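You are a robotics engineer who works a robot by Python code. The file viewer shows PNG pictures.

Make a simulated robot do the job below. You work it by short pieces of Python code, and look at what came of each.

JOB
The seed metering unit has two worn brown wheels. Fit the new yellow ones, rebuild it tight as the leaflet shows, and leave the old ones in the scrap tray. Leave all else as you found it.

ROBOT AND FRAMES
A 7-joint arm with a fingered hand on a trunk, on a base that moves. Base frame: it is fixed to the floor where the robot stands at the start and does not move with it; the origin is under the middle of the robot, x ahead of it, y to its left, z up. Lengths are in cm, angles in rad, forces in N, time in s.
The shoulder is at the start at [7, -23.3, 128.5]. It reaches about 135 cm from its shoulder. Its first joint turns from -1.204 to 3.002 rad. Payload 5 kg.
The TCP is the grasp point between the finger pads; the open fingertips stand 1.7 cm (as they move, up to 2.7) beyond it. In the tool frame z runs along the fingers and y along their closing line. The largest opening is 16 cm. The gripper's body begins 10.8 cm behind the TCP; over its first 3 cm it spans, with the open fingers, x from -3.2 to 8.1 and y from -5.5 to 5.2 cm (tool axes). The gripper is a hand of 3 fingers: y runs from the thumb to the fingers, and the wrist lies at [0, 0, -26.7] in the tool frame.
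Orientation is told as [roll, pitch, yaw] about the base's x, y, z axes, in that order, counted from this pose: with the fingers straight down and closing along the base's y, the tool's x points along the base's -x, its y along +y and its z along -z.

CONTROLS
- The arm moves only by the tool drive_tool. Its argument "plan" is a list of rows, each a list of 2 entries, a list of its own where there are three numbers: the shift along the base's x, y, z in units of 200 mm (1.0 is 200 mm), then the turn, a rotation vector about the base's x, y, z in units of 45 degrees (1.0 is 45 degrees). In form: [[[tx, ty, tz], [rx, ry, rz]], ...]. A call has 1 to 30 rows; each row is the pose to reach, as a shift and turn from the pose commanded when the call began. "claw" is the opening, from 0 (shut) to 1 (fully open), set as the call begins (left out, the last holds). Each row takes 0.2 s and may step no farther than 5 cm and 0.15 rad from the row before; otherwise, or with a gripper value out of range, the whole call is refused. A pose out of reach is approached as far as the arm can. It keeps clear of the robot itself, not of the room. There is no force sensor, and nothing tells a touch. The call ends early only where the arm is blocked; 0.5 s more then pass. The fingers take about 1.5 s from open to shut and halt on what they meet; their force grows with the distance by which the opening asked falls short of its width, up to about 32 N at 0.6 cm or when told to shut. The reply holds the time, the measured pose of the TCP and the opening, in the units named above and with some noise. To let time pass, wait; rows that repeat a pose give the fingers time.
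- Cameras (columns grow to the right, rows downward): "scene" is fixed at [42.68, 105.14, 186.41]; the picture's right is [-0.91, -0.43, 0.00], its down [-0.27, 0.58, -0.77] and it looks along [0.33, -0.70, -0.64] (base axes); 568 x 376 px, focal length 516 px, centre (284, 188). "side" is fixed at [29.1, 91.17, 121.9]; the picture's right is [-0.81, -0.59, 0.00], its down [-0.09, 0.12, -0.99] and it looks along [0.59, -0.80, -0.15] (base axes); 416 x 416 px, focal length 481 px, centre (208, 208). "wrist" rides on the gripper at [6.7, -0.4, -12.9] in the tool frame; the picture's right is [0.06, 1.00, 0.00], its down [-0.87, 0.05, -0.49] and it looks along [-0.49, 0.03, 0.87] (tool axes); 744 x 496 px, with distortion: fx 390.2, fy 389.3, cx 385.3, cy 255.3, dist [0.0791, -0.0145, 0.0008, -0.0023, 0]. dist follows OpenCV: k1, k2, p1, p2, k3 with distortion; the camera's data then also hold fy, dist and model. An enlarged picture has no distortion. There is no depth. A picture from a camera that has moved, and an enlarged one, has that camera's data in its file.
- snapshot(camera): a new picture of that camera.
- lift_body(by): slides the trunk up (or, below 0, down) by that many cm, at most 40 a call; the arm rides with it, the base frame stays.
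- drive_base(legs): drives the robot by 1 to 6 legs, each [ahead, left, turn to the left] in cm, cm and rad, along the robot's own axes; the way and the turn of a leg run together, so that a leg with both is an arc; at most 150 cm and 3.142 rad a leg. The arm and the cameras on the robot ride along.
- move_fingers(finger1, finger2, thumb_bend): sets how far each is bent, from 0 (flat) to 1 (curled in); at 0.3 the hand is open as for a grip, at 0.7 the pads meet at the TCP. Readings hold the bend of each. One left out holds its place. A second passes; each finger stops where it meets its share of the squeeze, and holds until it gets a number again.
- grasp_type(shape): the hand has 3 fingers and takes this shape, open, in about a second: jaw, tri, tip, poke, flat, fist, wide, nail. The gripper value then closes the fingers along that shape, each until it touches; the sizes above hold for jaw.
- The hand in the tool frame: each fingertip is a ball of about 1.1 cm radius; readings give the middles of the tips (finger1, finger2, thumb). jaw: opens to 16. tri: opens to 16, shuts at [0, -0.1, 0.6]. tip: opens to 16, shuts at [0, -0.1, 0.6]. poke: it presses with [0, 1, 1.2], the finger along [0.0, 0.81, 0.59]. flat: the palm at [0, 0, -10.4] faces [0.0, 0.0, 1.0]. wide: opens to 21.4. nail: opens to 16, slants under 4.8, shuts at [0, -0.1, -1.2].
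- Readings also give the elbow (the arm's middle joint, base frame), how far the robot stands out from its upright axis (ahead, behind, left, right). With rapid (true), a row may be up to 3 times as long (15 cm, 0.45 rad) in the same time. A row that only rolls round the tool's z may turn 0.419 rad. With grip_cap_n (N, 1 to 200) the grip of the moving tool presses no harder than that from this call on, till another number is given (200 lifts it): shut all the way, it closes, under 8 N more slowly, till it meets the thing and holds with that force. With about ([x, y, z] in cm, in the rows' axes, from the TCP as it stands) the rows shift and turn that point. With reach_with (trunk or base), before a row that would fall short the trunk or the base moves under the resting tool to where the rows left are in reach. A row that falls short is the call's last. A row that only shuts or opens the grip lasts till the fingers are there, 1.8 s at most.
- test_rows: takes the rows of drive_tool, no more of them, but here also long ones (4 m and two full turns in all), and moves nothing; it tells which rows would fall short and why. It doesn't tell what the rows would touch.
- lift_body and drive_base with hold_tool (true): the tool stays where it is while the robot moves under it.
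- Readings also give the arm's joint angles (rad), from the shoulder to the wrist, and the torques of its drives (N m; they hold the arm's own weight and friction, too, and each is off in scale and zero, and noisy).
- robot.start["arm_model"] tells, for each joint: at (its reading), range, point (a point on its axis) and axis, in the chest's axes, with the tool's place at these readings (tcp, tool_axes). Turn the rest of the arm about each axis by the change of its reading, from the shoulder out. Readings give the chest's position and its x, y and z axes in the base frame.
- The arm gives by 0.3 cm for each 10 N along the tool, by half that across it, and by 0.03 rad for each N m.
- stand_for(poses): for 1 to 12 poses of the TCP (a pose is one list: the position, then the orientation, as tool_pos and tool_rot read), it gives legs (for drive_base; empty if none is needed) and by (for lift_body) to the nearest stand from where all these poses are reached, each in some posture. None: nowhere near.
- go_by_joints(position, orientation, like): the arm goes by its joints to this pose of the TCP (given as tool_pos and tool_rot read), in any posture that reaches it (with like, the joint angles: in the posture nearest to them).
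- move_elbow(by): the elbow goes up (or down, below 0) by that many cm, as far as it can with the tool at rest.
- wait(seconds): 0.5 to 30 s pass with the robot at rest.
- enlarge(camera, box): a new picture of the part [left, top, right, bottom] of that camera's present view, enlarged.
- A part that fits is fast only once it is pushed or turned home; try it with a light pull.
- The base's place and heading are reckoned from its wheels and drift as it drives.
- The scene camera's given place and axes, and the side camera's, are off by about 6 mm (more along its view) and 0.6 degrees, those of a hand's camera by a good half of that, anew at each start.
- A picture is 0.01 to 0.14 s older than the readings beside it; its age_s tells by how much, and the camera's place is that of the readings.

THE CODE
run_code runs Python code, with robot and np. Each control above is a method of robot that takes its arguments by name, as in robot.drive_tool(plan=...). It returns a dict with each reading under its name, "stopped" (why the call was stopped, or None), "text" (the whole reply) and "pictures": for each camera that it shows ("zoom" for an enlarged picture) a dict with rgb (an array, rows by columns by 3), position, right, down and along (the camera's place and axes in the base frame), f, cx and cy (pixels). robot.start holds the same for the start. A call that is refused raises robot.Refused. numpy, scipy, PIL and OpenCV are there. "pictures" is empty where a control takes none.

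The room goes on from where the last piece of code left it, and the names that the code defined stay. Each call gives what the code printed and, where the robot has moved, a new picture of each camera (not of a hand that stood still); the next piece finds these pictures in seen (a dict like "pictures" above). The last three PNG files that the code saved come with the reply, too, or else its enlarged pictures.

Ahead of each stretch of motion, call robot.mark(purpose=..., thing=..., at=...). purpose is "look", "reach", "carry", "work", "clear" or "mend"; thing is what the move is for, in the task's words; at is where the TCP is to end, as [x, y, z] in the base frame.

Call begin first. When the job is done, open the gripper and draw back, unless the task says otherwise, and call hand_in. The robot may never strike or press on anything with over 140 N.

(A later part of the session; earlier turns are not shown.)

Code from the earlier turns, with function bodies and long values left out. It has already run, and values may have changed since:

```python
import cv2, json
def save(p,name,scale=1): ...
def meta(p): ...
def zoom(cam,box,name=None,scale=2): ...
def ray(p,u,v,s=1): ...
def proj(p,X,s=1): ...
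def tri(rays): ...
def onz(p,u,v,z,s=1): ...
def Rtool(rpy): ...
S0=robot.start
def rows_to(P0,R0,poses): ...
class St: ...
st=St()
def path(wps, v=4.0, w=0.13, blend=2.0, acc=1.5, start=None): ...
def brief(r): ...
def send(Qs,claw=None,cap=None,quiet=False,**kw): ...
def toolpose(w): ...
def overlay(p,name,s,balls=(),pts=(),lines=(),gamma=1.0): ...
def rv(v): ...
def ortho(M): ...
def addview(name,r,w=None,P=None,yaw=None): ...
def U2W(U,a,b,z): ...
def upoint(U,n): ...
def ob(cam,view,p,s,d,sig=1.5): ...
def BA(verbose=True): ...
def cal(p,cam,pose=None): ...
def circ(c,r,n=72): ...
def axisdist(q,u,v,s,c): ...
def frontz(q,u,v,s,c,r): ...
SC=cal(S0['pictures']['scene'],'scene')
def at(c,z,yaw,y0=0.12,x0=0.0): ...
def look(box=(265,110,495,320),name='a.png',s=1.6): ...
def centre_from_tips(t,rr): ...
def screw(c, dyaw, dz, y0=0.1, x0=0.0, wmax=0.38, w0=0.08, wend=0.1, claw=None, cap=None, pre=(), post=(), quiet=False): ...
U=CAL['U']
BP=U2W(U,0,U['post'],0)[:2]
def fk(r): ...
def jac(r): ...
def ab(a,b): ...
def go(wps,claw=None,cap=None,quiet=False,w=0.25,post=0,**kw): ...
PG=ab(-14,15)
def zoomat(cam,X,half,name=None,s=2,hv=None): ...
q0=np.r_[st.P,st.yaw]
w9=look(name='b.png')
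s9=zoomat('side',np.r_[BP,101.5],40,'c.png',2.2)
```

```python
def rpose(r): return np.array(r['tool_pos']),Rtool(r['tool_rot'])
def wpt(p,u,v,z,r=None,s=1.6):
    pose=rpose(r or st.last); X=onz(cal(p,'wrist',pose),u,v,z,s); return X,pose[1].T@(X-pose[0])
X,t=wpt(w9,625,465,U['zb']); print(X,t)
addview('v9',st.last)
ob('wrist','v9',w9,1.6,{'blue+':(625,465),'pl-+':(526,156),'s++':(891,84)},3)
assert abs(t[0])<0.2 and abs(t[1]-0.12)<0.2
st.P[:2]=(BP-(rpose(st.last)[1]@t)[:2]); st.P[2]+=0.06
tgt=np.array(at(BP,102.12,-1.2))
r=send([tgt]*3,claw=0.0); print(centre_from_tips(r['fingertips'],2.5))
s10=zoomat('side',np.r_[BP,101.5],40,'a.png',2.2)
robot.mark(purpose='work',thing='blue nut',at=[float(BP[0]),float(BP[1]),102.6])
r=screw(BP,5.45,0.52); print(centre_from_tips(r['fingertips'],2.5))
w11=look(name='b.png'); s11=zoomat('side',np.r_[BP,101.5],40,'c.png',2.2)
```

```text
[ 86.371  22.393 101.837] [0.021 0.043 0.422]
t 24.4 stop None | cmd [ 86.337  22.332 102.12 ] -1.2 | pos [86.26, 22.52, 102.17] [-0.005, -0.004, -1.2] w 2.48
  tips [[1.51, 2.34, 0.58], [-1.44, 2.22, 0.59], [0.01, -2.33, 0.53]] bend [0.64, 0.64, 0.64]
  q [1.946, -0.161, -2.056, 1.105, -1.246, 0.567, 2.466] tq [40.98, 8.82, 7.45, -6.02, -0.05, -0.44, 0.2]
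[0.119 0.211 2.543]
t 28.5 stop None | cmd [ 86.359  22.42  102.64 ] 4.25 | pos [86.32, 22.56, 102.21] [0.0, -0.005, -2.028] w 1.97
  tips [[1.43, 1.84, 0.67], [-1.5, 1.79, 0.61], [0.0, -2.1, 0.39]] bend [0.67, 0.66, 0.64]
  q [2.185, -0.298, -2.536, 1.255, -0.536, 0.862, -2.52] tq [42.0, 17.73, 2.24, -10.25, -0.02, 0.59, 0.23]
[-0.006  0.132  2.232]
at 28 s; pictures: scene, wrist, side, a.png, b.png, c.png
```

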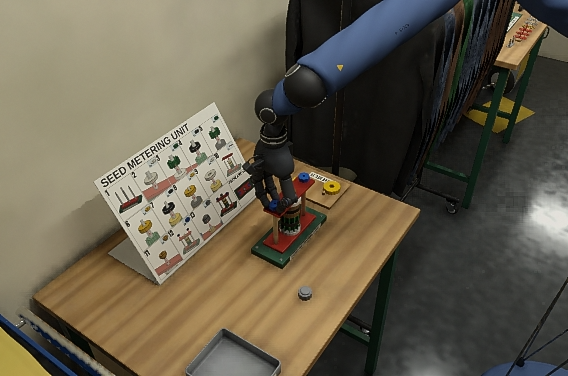

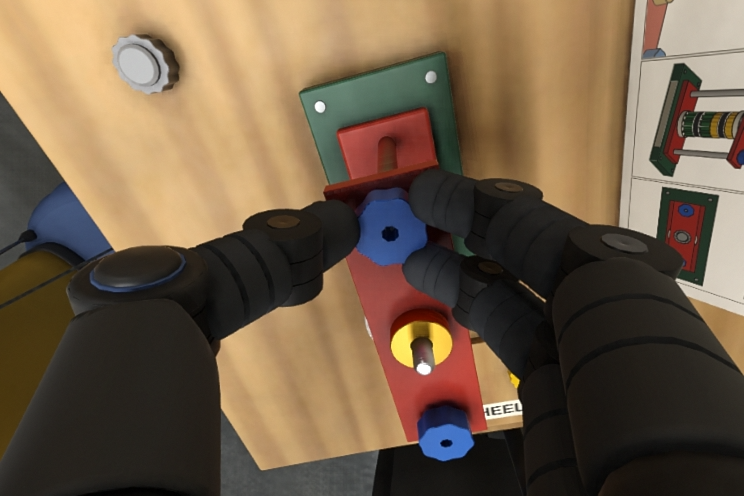

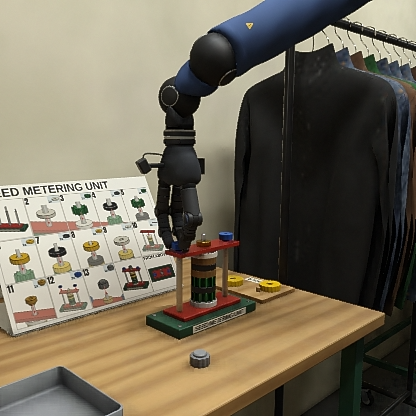

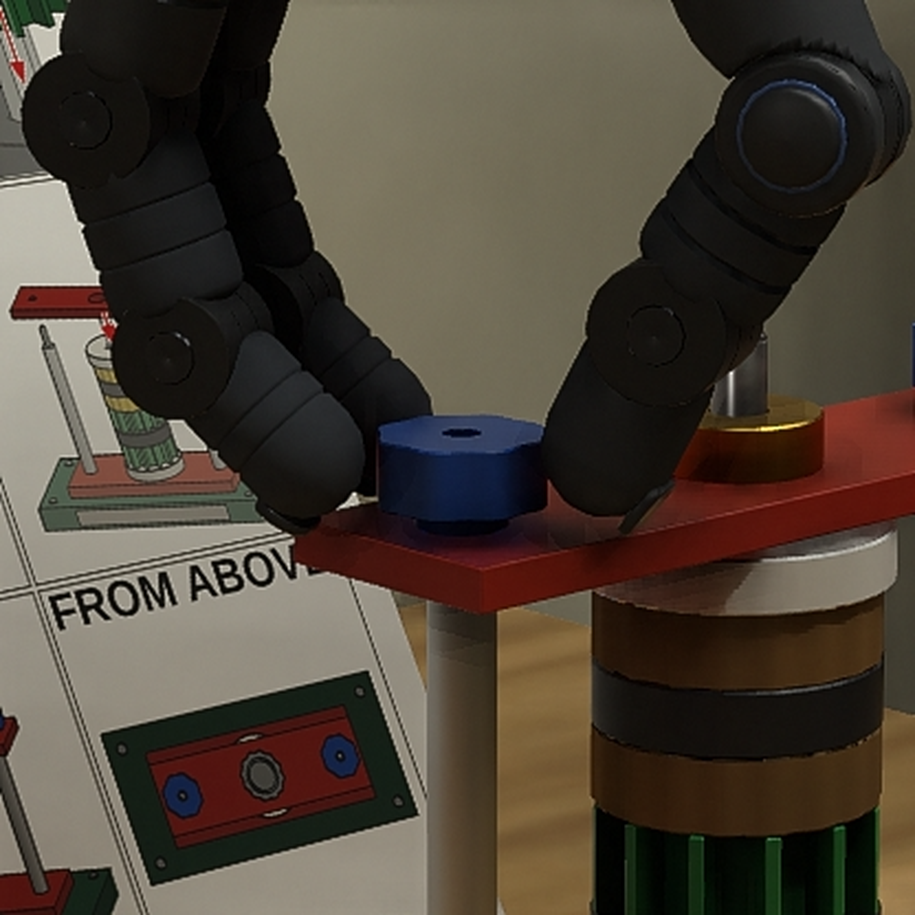

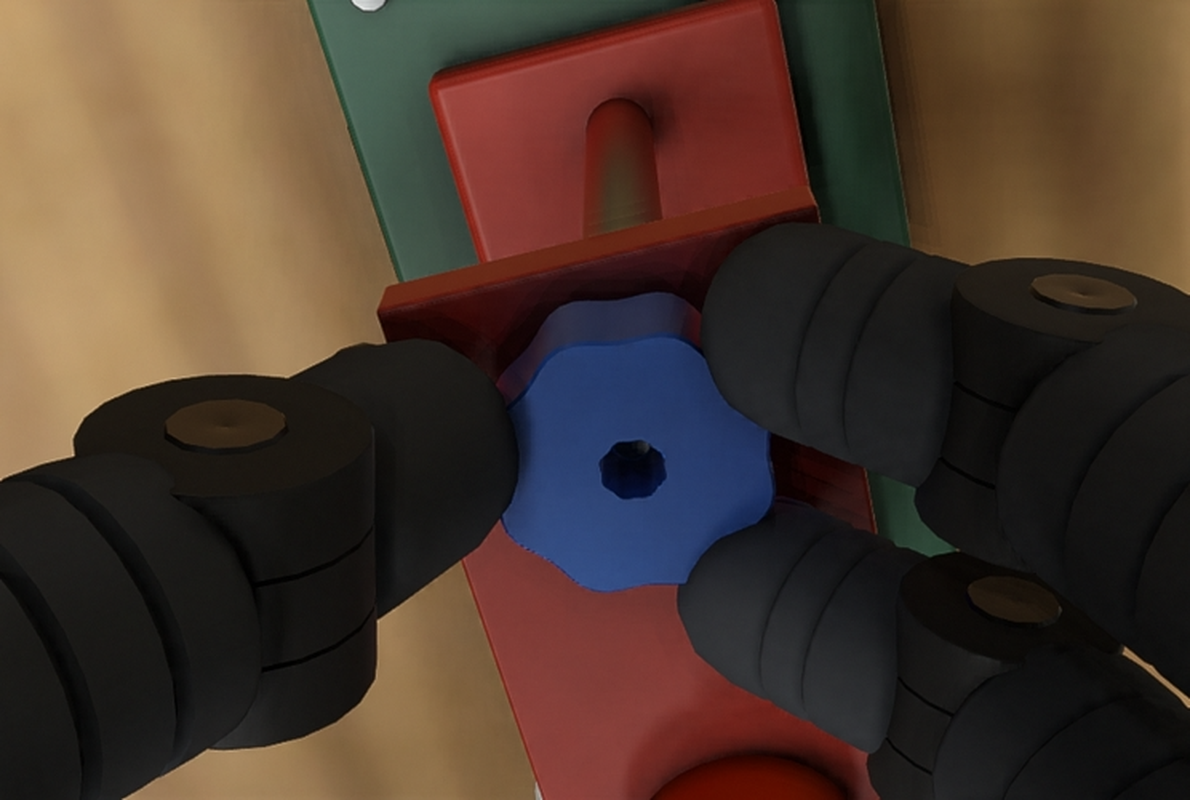

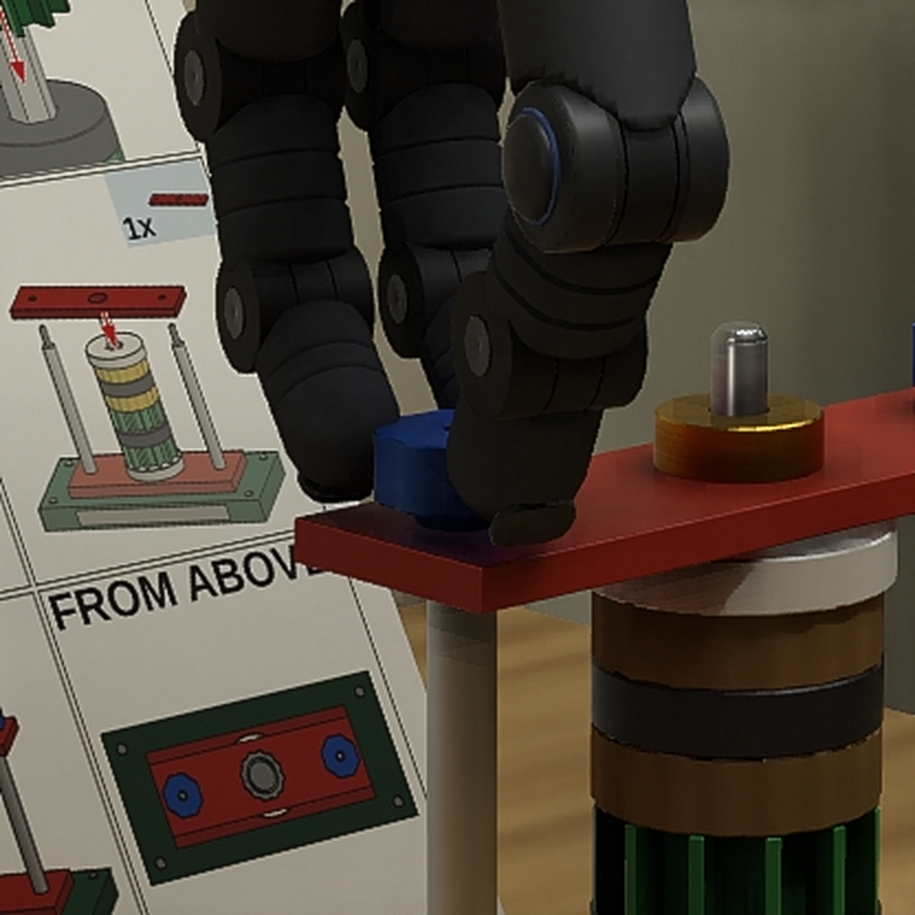

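```python
r=screw(BP,0.36,-0.1); print(centre_from_tips(r['fingertips'],2.5))
w12=look(name='b.png'); s12=zoomat('side',np.r_[BP,101.5],40,'c.png',2.2)
```

```text
t 29.7 stop None | cmd [ 86.349  22.386 102.54 ] 4.61 | pos [86.29, 22.43, 102.26] [-0.002, 0.0, -1.672] w 2.0
  tips [[1.43, 1.84, 0.67], [-1.5, 1.79, 0.61], [0.0, -2.1, 0.39]] bend [0.67, 0.66, 0.64]
  q [2.18, -0.297, -2.536, 1.255, -0.534, 0.859, -2.876] tq [43.18, 19.82, 0.24, -11.2, -0.32, -0.37, 0.11]
[-0.006  0.132  2.232]
at 30 s; pictures: scene, wrist, side, b.png, c.png
```

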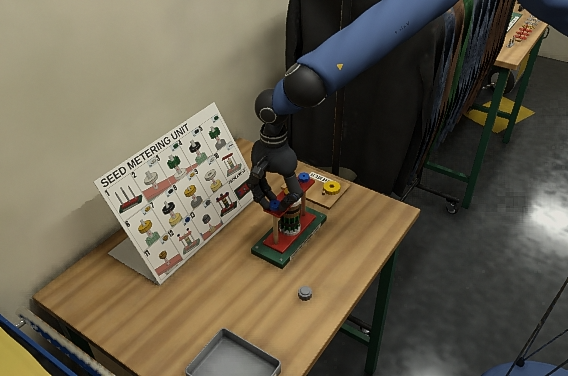

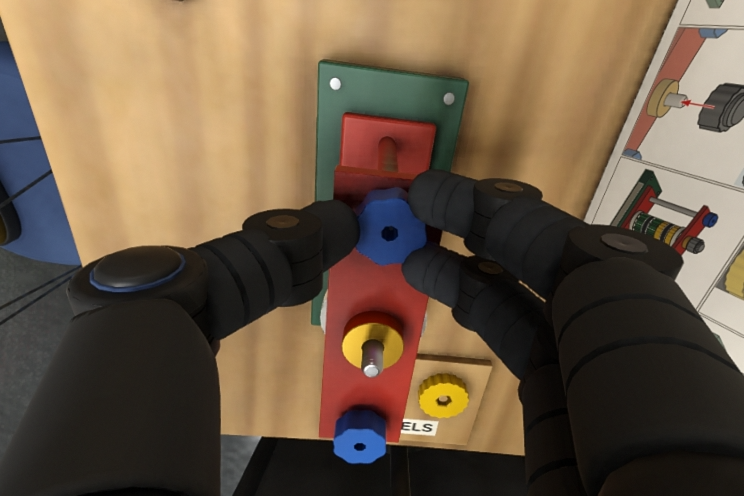

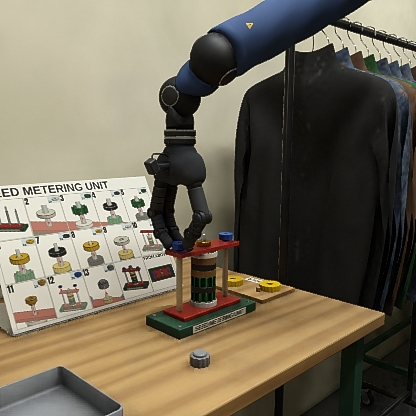

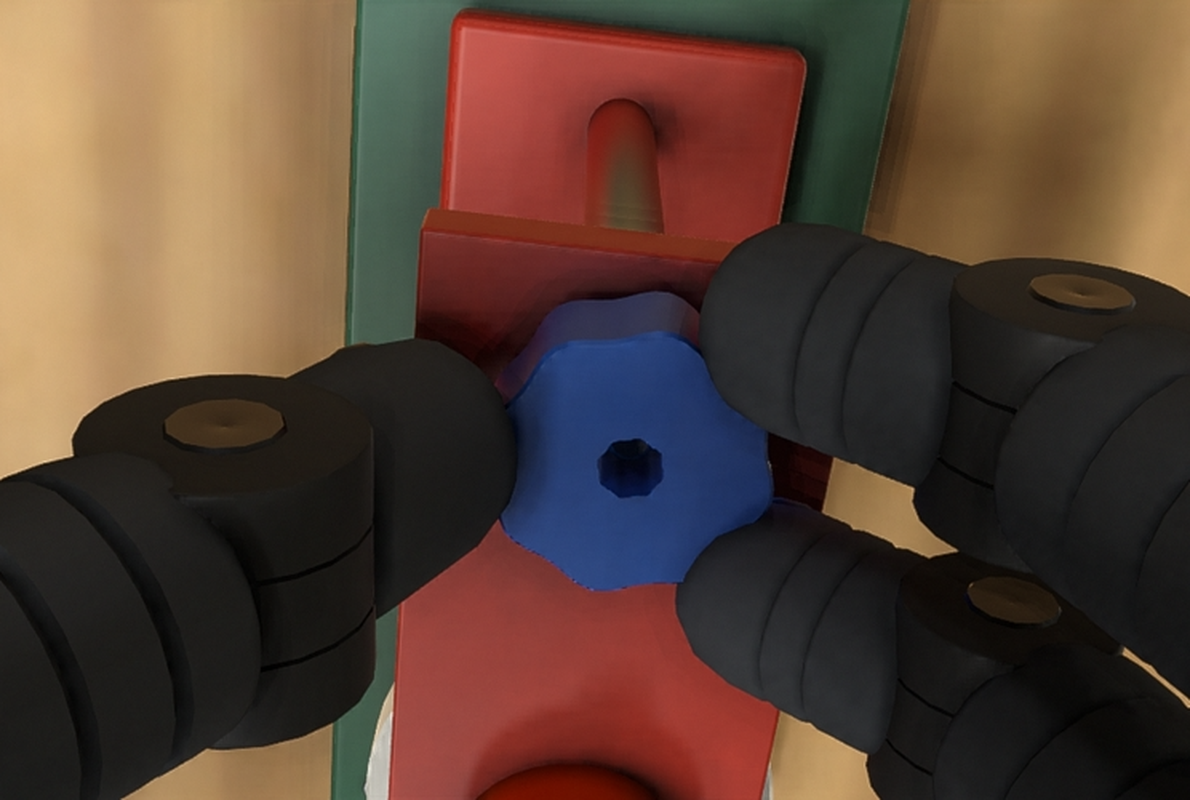

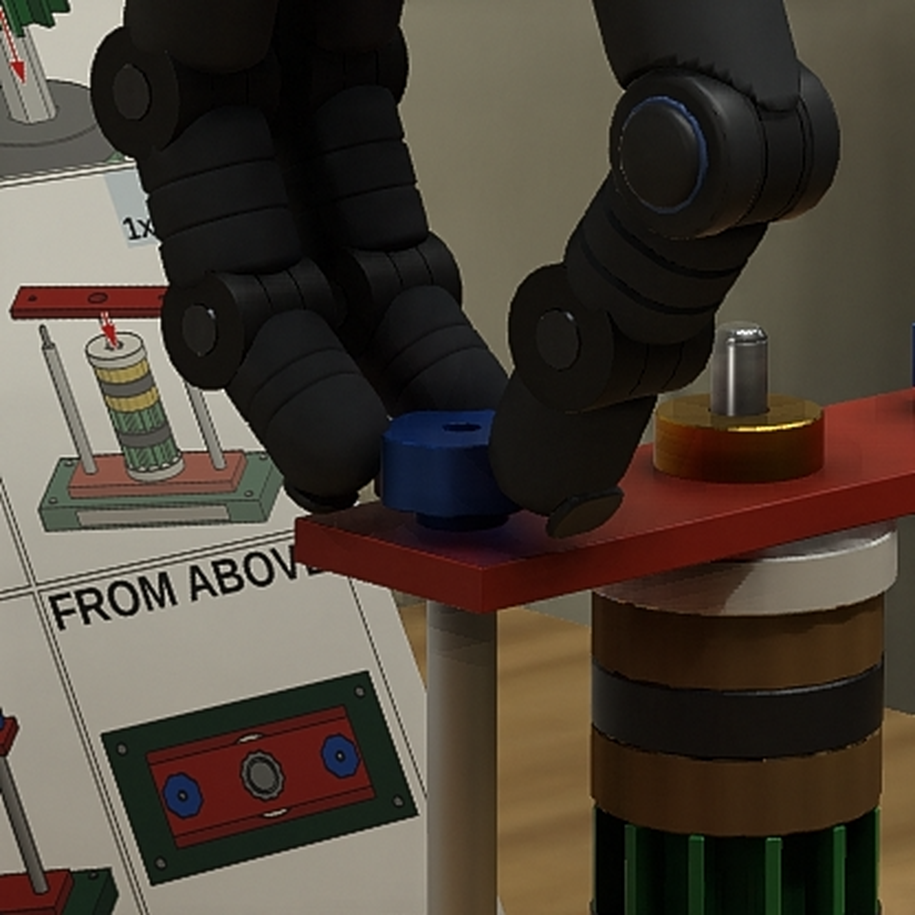

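```python
def hold(claw=None,cap=None,quiet=False): return send([np.r_[st.P,st.yaw]],claw,cap,quiet)
def roll_rows(c,ya0,ya1,z0,z1,hump=0.0,y0=0.12,wmax=0.41,w0=0.15):
    n=1
    while True:
        k=np.arange(n); s=np.minimum(np.minimum(w0+0.13*k,w0+0.13*k[::-1]),wmax)
        if s.sum()>=abs(ya1-ya0): break
        n+=1
    f=np.cumsum(s)/s.sum()
    return [np.array(at(c,z0+(z1-z0)*t+hump*min(1,t/0.12,(1-t)/0.1),ya0+(ya1-ya0)*t,y0)) for t in f]
def sendroll(Q,claw=None,cap=None,quiet=False):
    try: return send(Q,claw,cap,quiet)
    except robot.Refused as e: return send(Q,claw,cap,quiet,rapid=True)
r=send([np.array(at(BP,102.27,st.yaw))],quiet=True)
r=hold(claw=0.215)
r=sendroll(roll_rows(BP,st.yaw,-1.2,102.27,102.2,0.4))
w13=look(name='a.png')
r=hold(claw=0.0); print(centre_from_tips(r['fingertips'],2.5))
s13=zoomat('side',np.r_[BP,101.5],40,'b.png',2.2)
```

```text
t 32.3 stop None | cmd [ 86.329  22.388 102.27 ] 4.61 | pos [86.34, 22.56, 102.26] [-0.002, -0.002, -1.674] w 3.54
  tips [[1.51, 2.76, 0.58], [-1.47, 2.83, 0.63], [0.01, -2.9, 0.41]] bend [0.61, 0.61, 0.61]
  q [2.18, -0.297, -2.536, 1.251, -0.534, 0.86, -2.875] tq [38.72, 15.71, -0.23, -9.3, -0.02, -0.36, 0.08]
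t 36.3 stop None | cmd [ 86.337  22.332 102.2  ] -1.2 | pos [86.29, 22.3, 102.36] [-0.003, 0.002, -1.2] w 3.59
  tips [[1.51, 2.76, 0.58], [-1.47, 2.83, 0.63], [0.01, -2.9, 0.41]] bend [0.61, 0.61, 0.61]
  q [1.892, -0.143, -1.953, 1.073, -1.346, 0.478, 2.409] tq [41.0, 6.44, 9.33, -4.31, -0.1, -0.47, 0.19]
t 37.8 stop None | cmd [ 86.337  22.332 102.2  ] -1.2 | pos [86.2, 22.36, 102.26] [-0.002, 0.0, -1.197] w 2.08
  tips [[1.55, 1.85, 0.62], [-1.53, 1.84, 0.59], [0.06, -2.1, 0.42]] bend [0.67, 0.66, 0.64]
  q [1.89, -0.14, -1.951, 1.077, -1.344, 0.475, 2.409] tq [42.07, 7.36, 9.64, -5.17, 0.07, -0.68, 0.14]
[0.015 0.173 2.273]
at 38 s; pictures: scene, wrist, side, a.png, b.png
```

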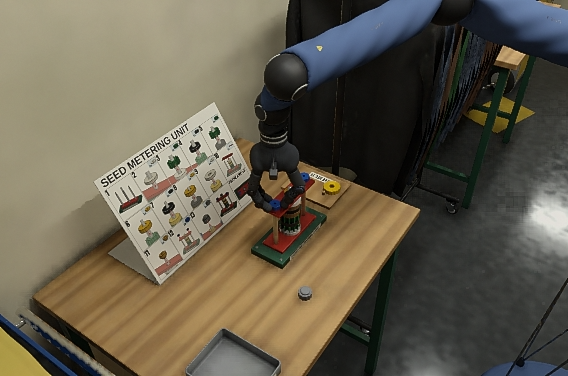

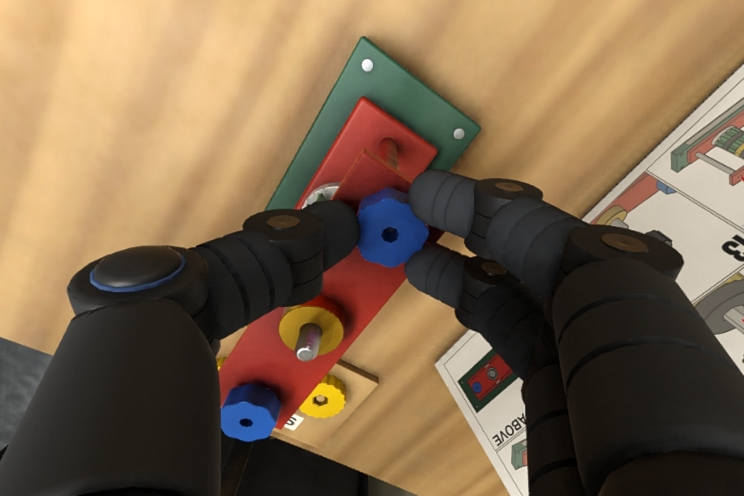

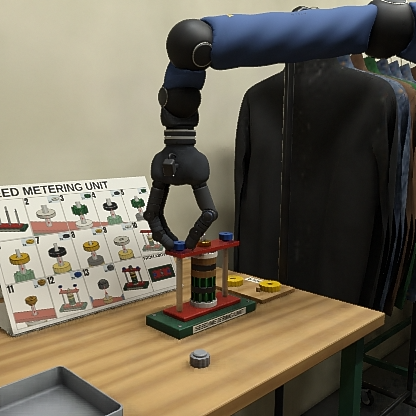

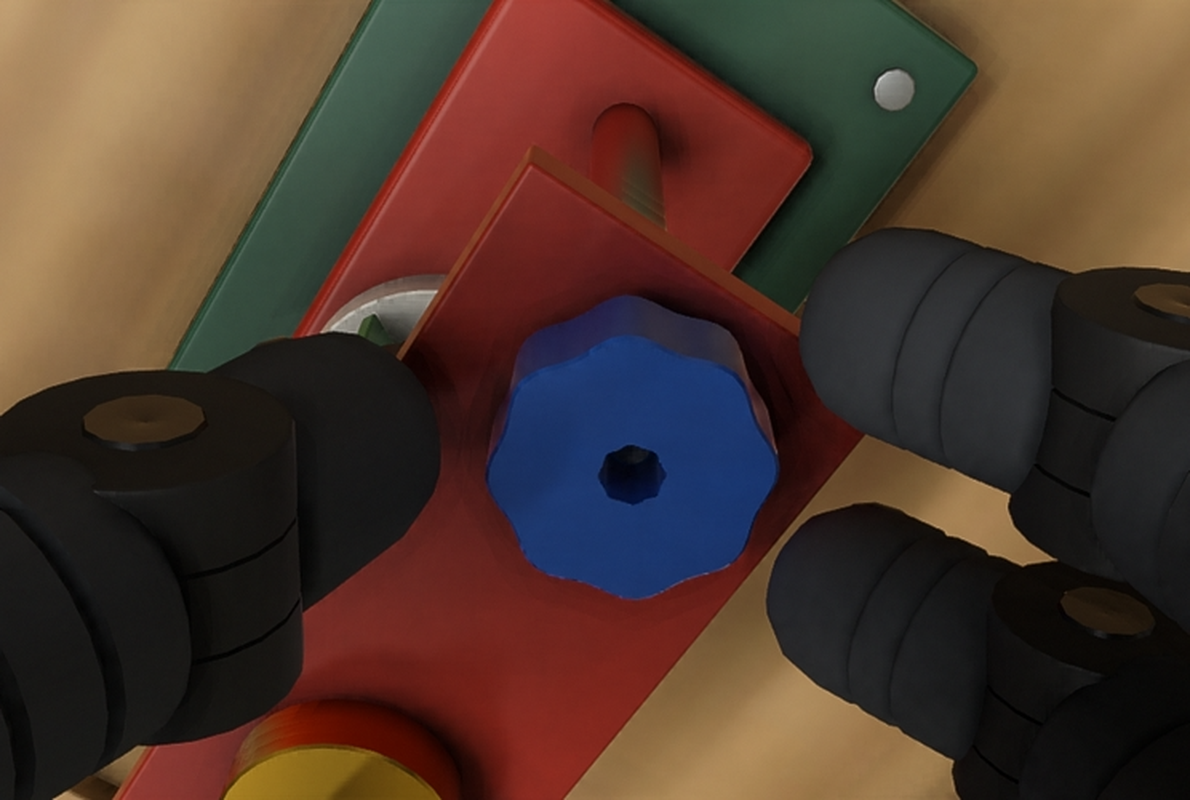

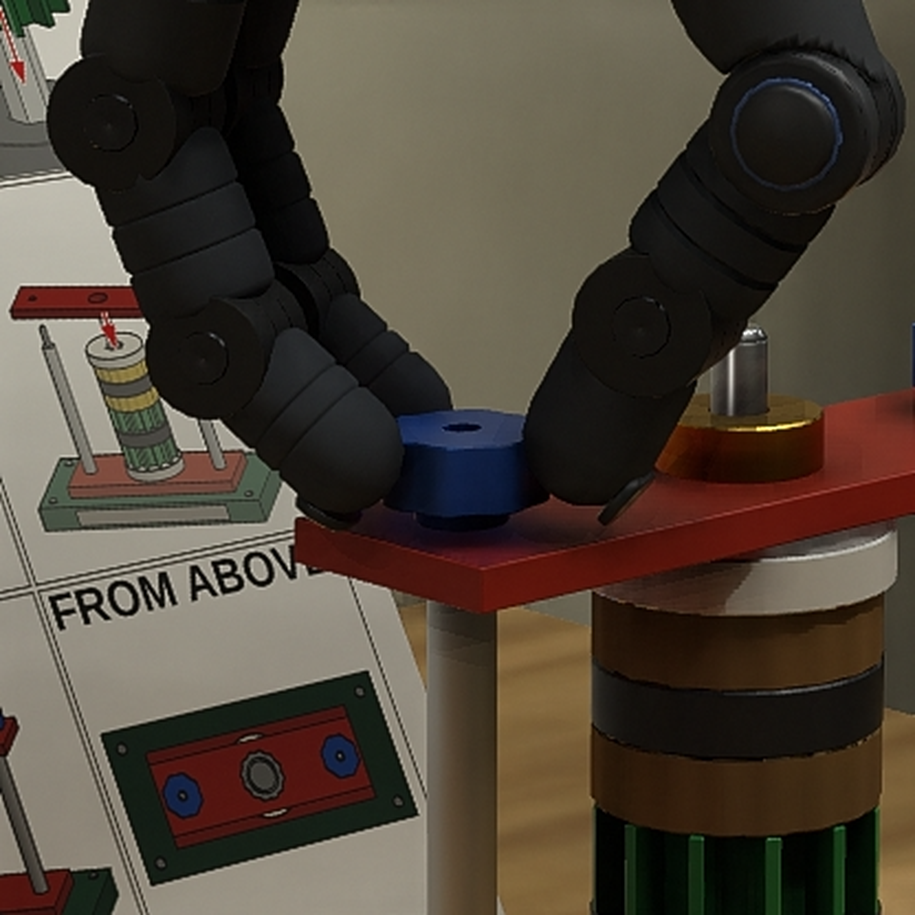

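```python
r=screw(BP,5.8,0.42,wmax=0.41); print(centre_from_tips(r['fingertips'],2.5))
s14=zoomat('side',np.r_[BP,101.5],40,'c.png',2.2)
```

```text
t 41.8 stop None | cmd [ 86.349  22.387 102.62 ] 4.6 | pos [86.31, 22.41, 102.37] [0.0, 0.0, -1.676] w 2.04
  tips [[1.55, 1.85, 0.62], [-1.53, 1.84, 0.59], [0.06, -2.1, 0.42]] bend [0.67, 0.66, 0.64]
  q [2.194, -0.304, -2.555, 1.26, -0.496, 0.867, -2.845] tq [41.75, 17.82, -0.05, -11.75, -0.47, -0.04, 0.21]
[0.015 0.173 2.273]
at 42 s; pictures: scene, wrist, side, c.png
```

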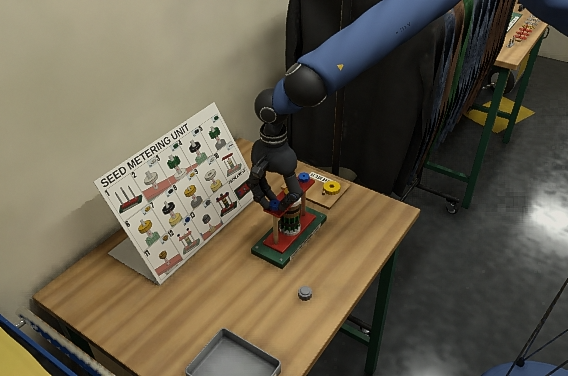

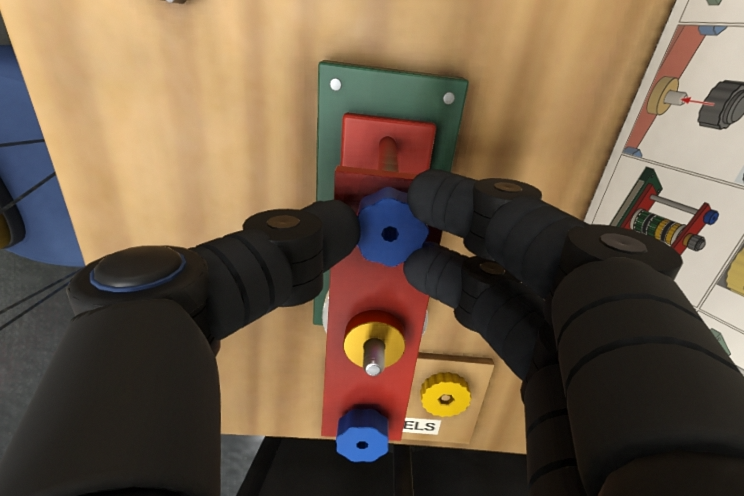

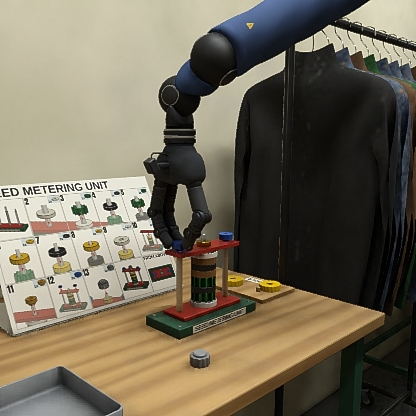

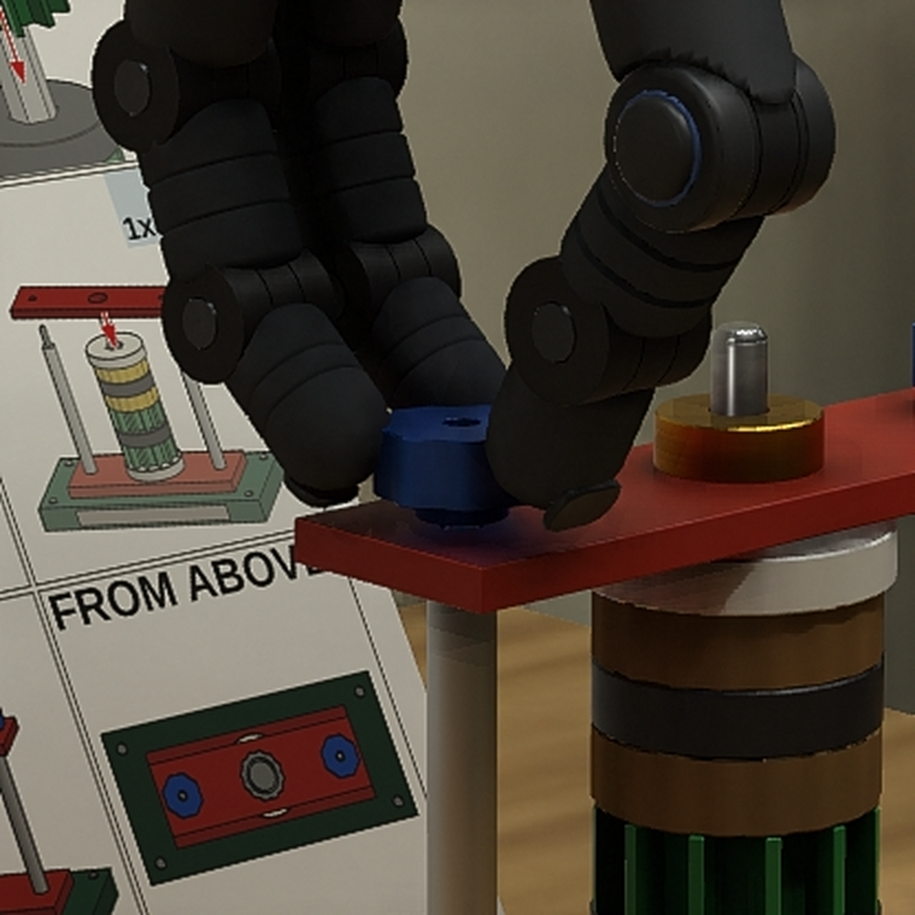

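```python
def unstroke(c,zrel,zgrip,pull=0.42,ya0=-1.2,d=5.8):
    send([np.array(at(c,zrel,st.yaw))],quiet=True)
    hold(claw=0.215,quiet=True)
    sendroll(roll_rows(c,st.yaw,ya0,zrel,zgrip,0.4),quiet=True)
    r=hold(claw=0.0); print(centre_from_tips(r['fingertips'],2.5))
    return screw(c,d,pull,wmax=0.41)
r=unstroke(BP,102.37,102.2,0.45)
s15=zoomat('side',np.r_[BP,101.5],40,'c.png',2.2)
```

```text
t 48.4 stop None | cmd [ 86.337  22.332 102.2  ] -1.2 | pos [86.18, 22.41, 102.31] [0.005, -0.003, -1.196] w 2.06
  tips [[1.52, 2.01, 0.61], [-1.52, 2.31, 0.7], [0.0, -2.28, 0.54]] bend [0.65, 0.64, 0.65]
  q [1.892, -0.14, -1.95, 1.084, -1.34, 0.469, 2.416] tq [40.54, 5.65, 8.19, -4.29, -0.11, -0.62, 0.13]
[-0.193  0.203  2.49 ]
t 52.6 stop None | cmd [ 86.349  22.387 102.65 ] 4.6 | pos [86.23, 22.66, 102.34] [0.001, 0.002, -1.68] w 1.92
  tips [[1.52, 1.7, 0.49], [-1.55, 2.13, 0.56], [0.01, -1.96, 0.43]] bend [0.67, 0.65, 0.65]
  q [2.194, -0.304, -2.555, 1.264, -0.494, 0.864, -2.834] tq [42.53, 21.59, -2.71, -11.68, -1.13, -0.5, 0.28]
at 53 s; pictures: scene, wrist, side, c.png
```

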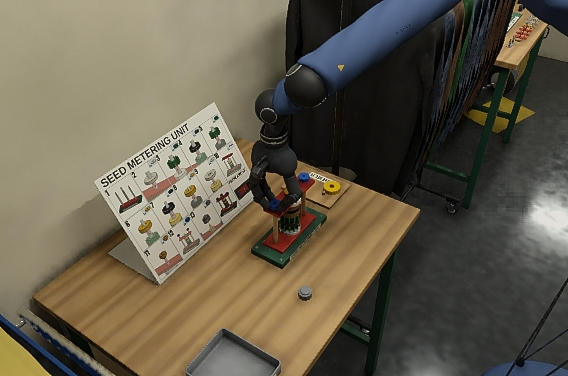

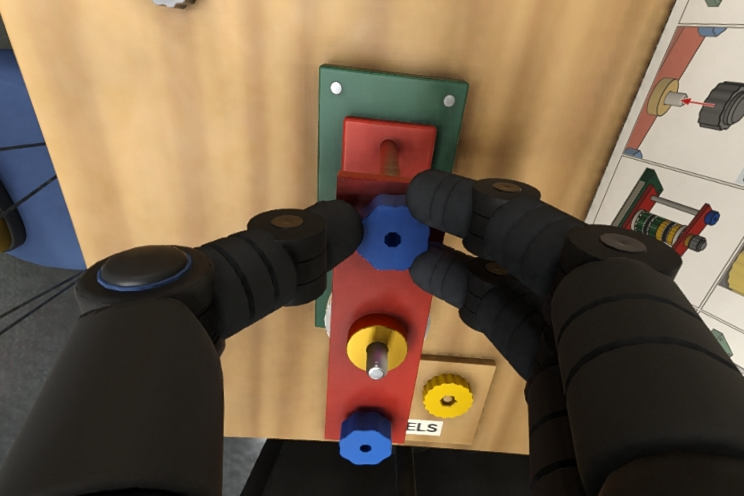

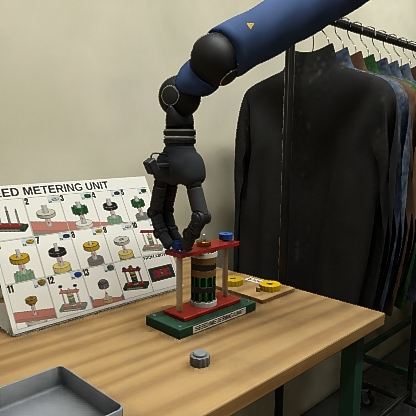

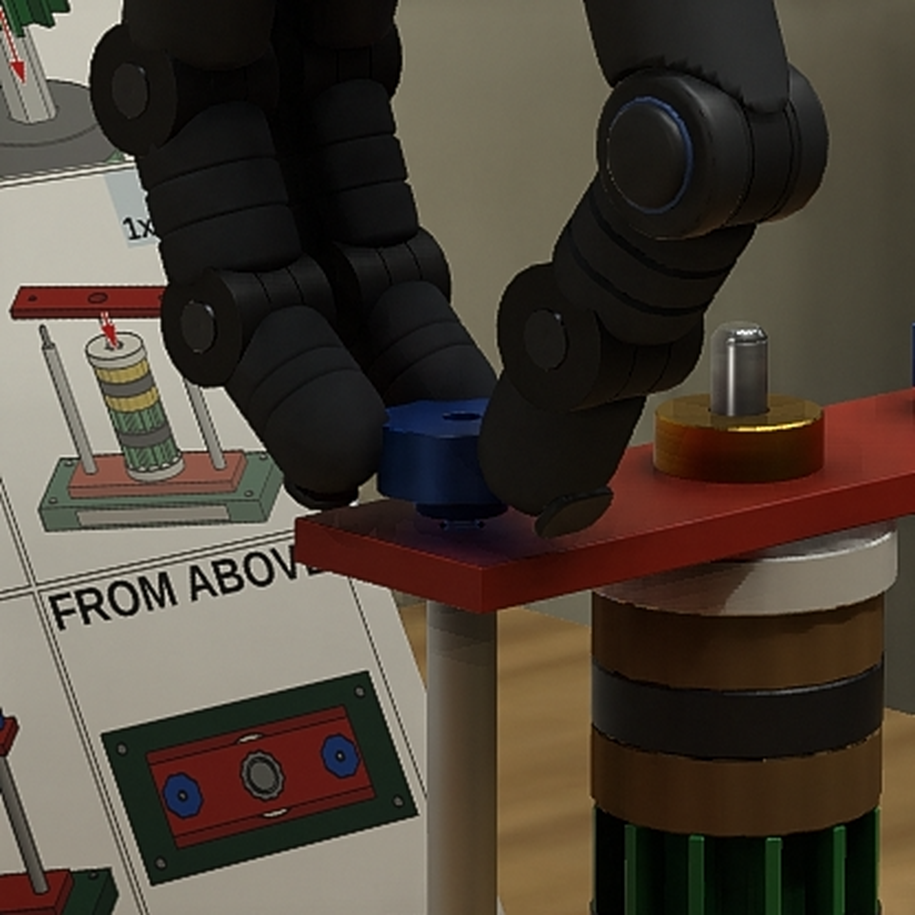

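```python
st.P=st.P+np.array([-0.1,0.07,0])
r=unstroke(BP,102.4,102.28,0.47)
s16=zoomat('side',np.r_[BP,101.5],40,'c.png',2.2)
```

```text
t 59.7 stop None | cmd [ 86.337  22.332 102.28 ] -1.2 | pos [86.31, 22.42, 102.34] [-0.003, -0.002, -1.199] w 2.03
  tips [[1.43, 1.92, 0.57], [-1.49, 1.89, 0.58], [-0.07, -2.12, 0.47]] bend [0.66, 0.66, 0.65]
  q [1.888, -0.141, -1.95, 1.072, -1.351, 0.475, 2.405] tq [43.59, 7.3, 9.0, -6.25, 0.29, -0.94, 0.08]
[-0.012  0.157  2.278]
t 63.8 stop None | cmd [ 86.349  22.387 102.75 ] 4.6 | pos [86.26, 22.46, 102.55] [-0.002, -0.003, -1.68] w 1.96
  tips [[1.43, 1.92, 0.57], [-1.49, 1.89, 0.58], [-0.07, -2.12, 0.47]] bend [0.66, 0.66, 0.65]
  q [2.196, -0.304, -2.555, 1.262, -0.497, 0.869, -2.843] tq [43.8, 20.11, -0.39, -12.21, -0.38, -1.15, 0.16]
at 64 s; pictures: scene, wrist, side, c.png
```

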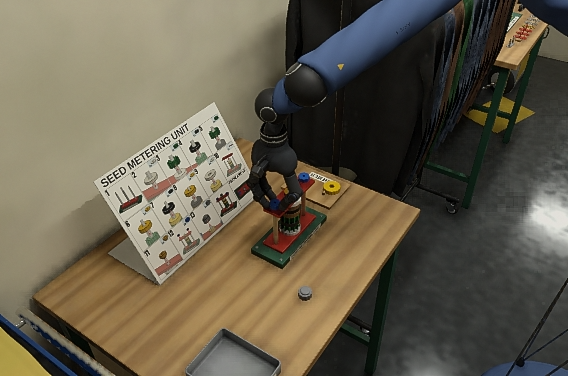

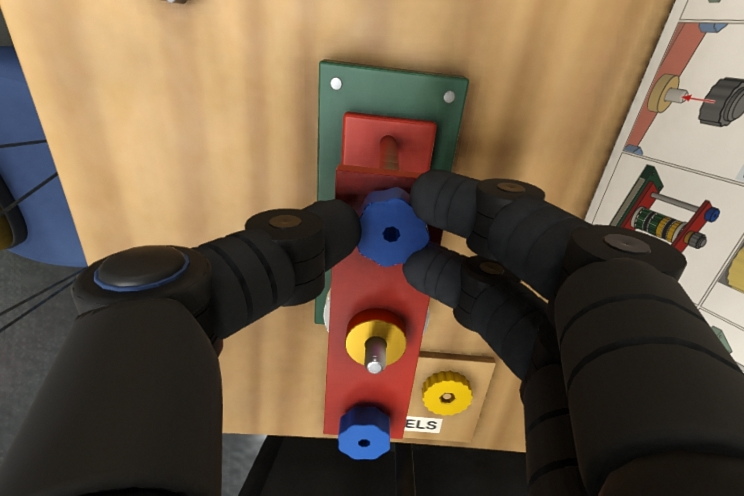

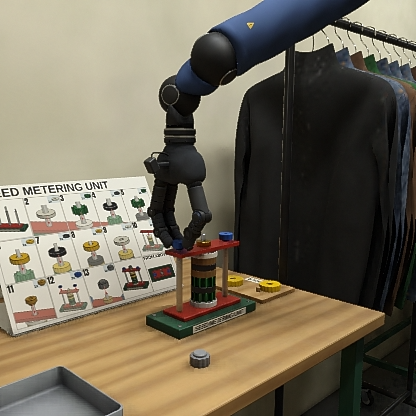

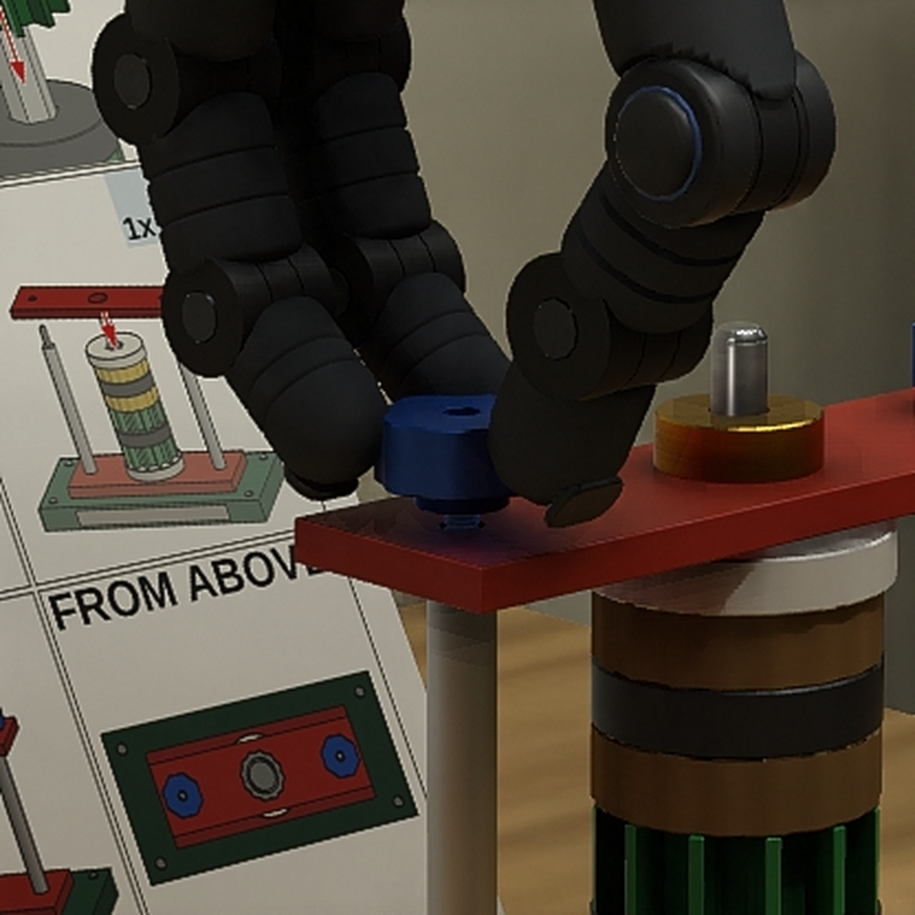

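```python
def match(img,tpl_img,box,search=(12,45)):
    g=lambda p:cv2.resize(p['rgb'],None,fx=4,fy=4,interpolation=cv2.INTER_CUBIC).astype(np.float32)
    A,B=g(img),g(tpl_img); l,t,rr,b=[int(round(x/2.2*4)) for x in box]; sx,sy=[int(x/2.2*4) for x in search]
    M=cv2.matchTemplate(A[t-sy:b+sy,l-sx:rr+sx],B[t:b,l:rr],cv2.TM_CCOEFF_NORMED)
    _,mx,_,(x,y)=cv2.minMaxLoc(M); return (x-sx)/4*2.2,(y-sy)/4*2.2,round(mx,2)
HB=(436,398,484,426)
for s_ in (s9,s12,s14,s15): print(match(s_,s16,HB))
rise=0.37; n=4
for k in range(2):
    r=unstroke(BP,102.07+rise,101.93+rise,0.47); n+=1
    s17=zoomat('side',np.r_[BP,101.5],40,'c.png',2.2); m=match(s17,s16,HB); new=0.37-m[1]/59
    print(n,m,new); d=new-rise; rise=new
    if d>0.17 or m[2]<0.6: break
```

```text
(0.0, 20.900000000000002, 0.83)
(0.0, 15.950000000000001, 0.93)
(-1.1, 11.0, 0.94)
(-2.2, 5.5, 0.83)
t 70.8 stop None | cmd [ 86.337  22.332 102.3  ] -1.2 | pos [86.42, 22.23, 102.34] [0.003, 0.002, -1.199] w 2.14
  tips [[1.51, 1.91, 0.51], [-1.48, 1.66, 0.65], [0.04, -2.17, 0.4]] bend [0.66, 0.67, 0.64]
  q [1.89, -0.136, -1.95, 1.084, -1.34, 0.469, 2.414] tq [43.03, 7.73, 9.44, -5.48, 0.39, -0.97, 0.04]
[0.156 0.093 2.266]
t 75.0 stop None | cmd [ 86.349  22.387 102.77 ] 4.6 | pos [86.45, 22.4, 102.74] [-0.002, 0.001, -1.679] w 2.14
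  tips [[1.51, 1.91, 0.51], [-1.48, 1.66, 0.65], [-0.12, -2.09, 0.36]] bend [0.66, 0.67, 0.64]
  q [2.194, -0.304, -2.557, 1.253, -0.497, 0.876, -2.847] tq [38.58, 16.11, 0.62, -9.53, -0.04, -0.4, 0.12]
5 (-9.350000000000001, -33.0, 0.93) 0.929322033898305
at 75 s; pictures: scene, wrist, side, c.png
```

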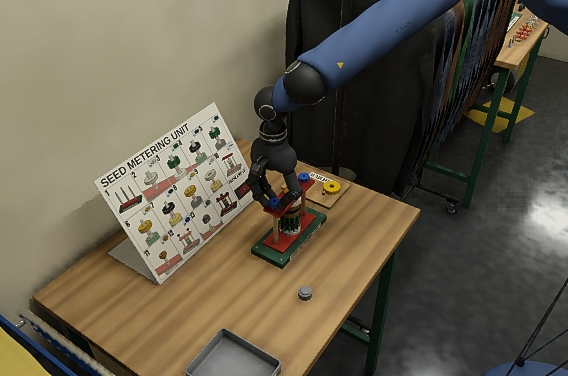

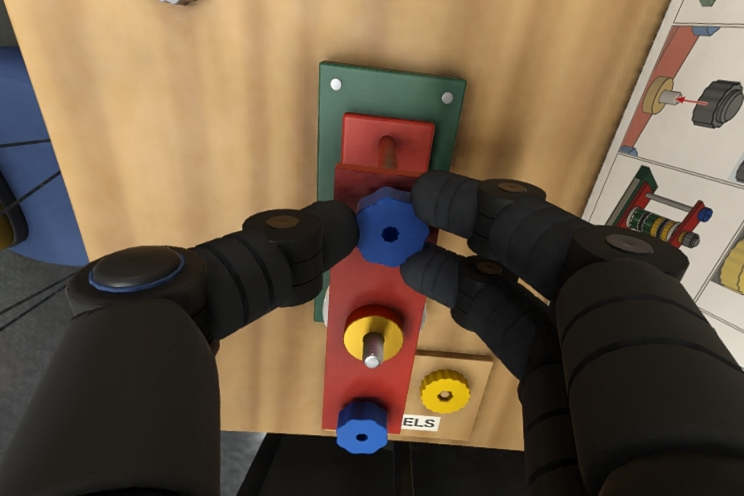

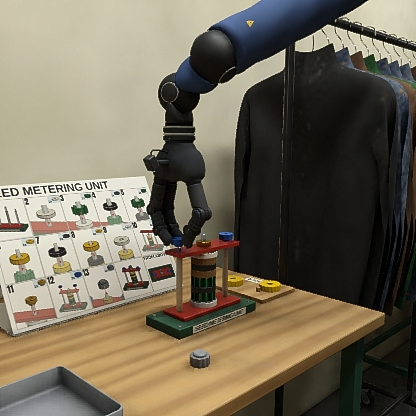

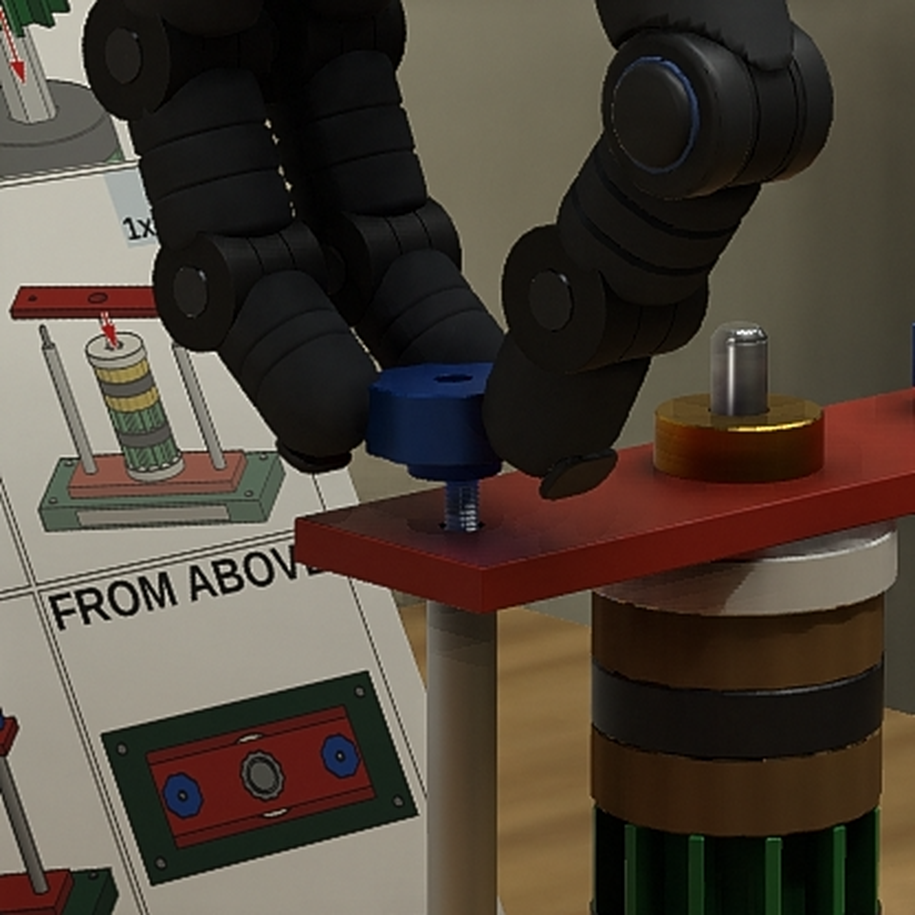

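```python
s17b=s17
PB1=ab(-15,5); PB2=ab(-15,-5)
robot.mark(purpose='carry',thing='blue nut',at=[float(PB1[0]),float(PB1[1]),87.2])
r=go([(st.P[0],st.P[1],106,4.6),at(ab(-10,6),105,3.0),at(PB1,91,1.42),at(PB1,87.25,1.42)],v=[1.5,4,4,1.5],blend=[1.5,5,2])
w18=look(name='a.png'); s18=zoomat('side',np.r_[PB1,87],40,'b.png',2.2)
```

```text
t 78.9 stop None | cmd [71.518 23.209 87.25 ] 1.42 | pos [71.49, 23.18, 87.21] [0.004, 0.001, 1.428] w 2.14
  tips [[1.51, 1.91, 0.51], [-1.41, 1.75, 0.52], [-0.12, -2.09, 0.36]] bend [0.66, 0.67, 0.64]
  q [1.761, -0.061, -1.939, 1.506, -1.203, 0.213, 0.145] tq [38.51, 2.34, 11.81, -1.86, -0.15, -0.53, 0.15]
at 79 s; pictures: scene, wrist, side, a.png, b.png
```

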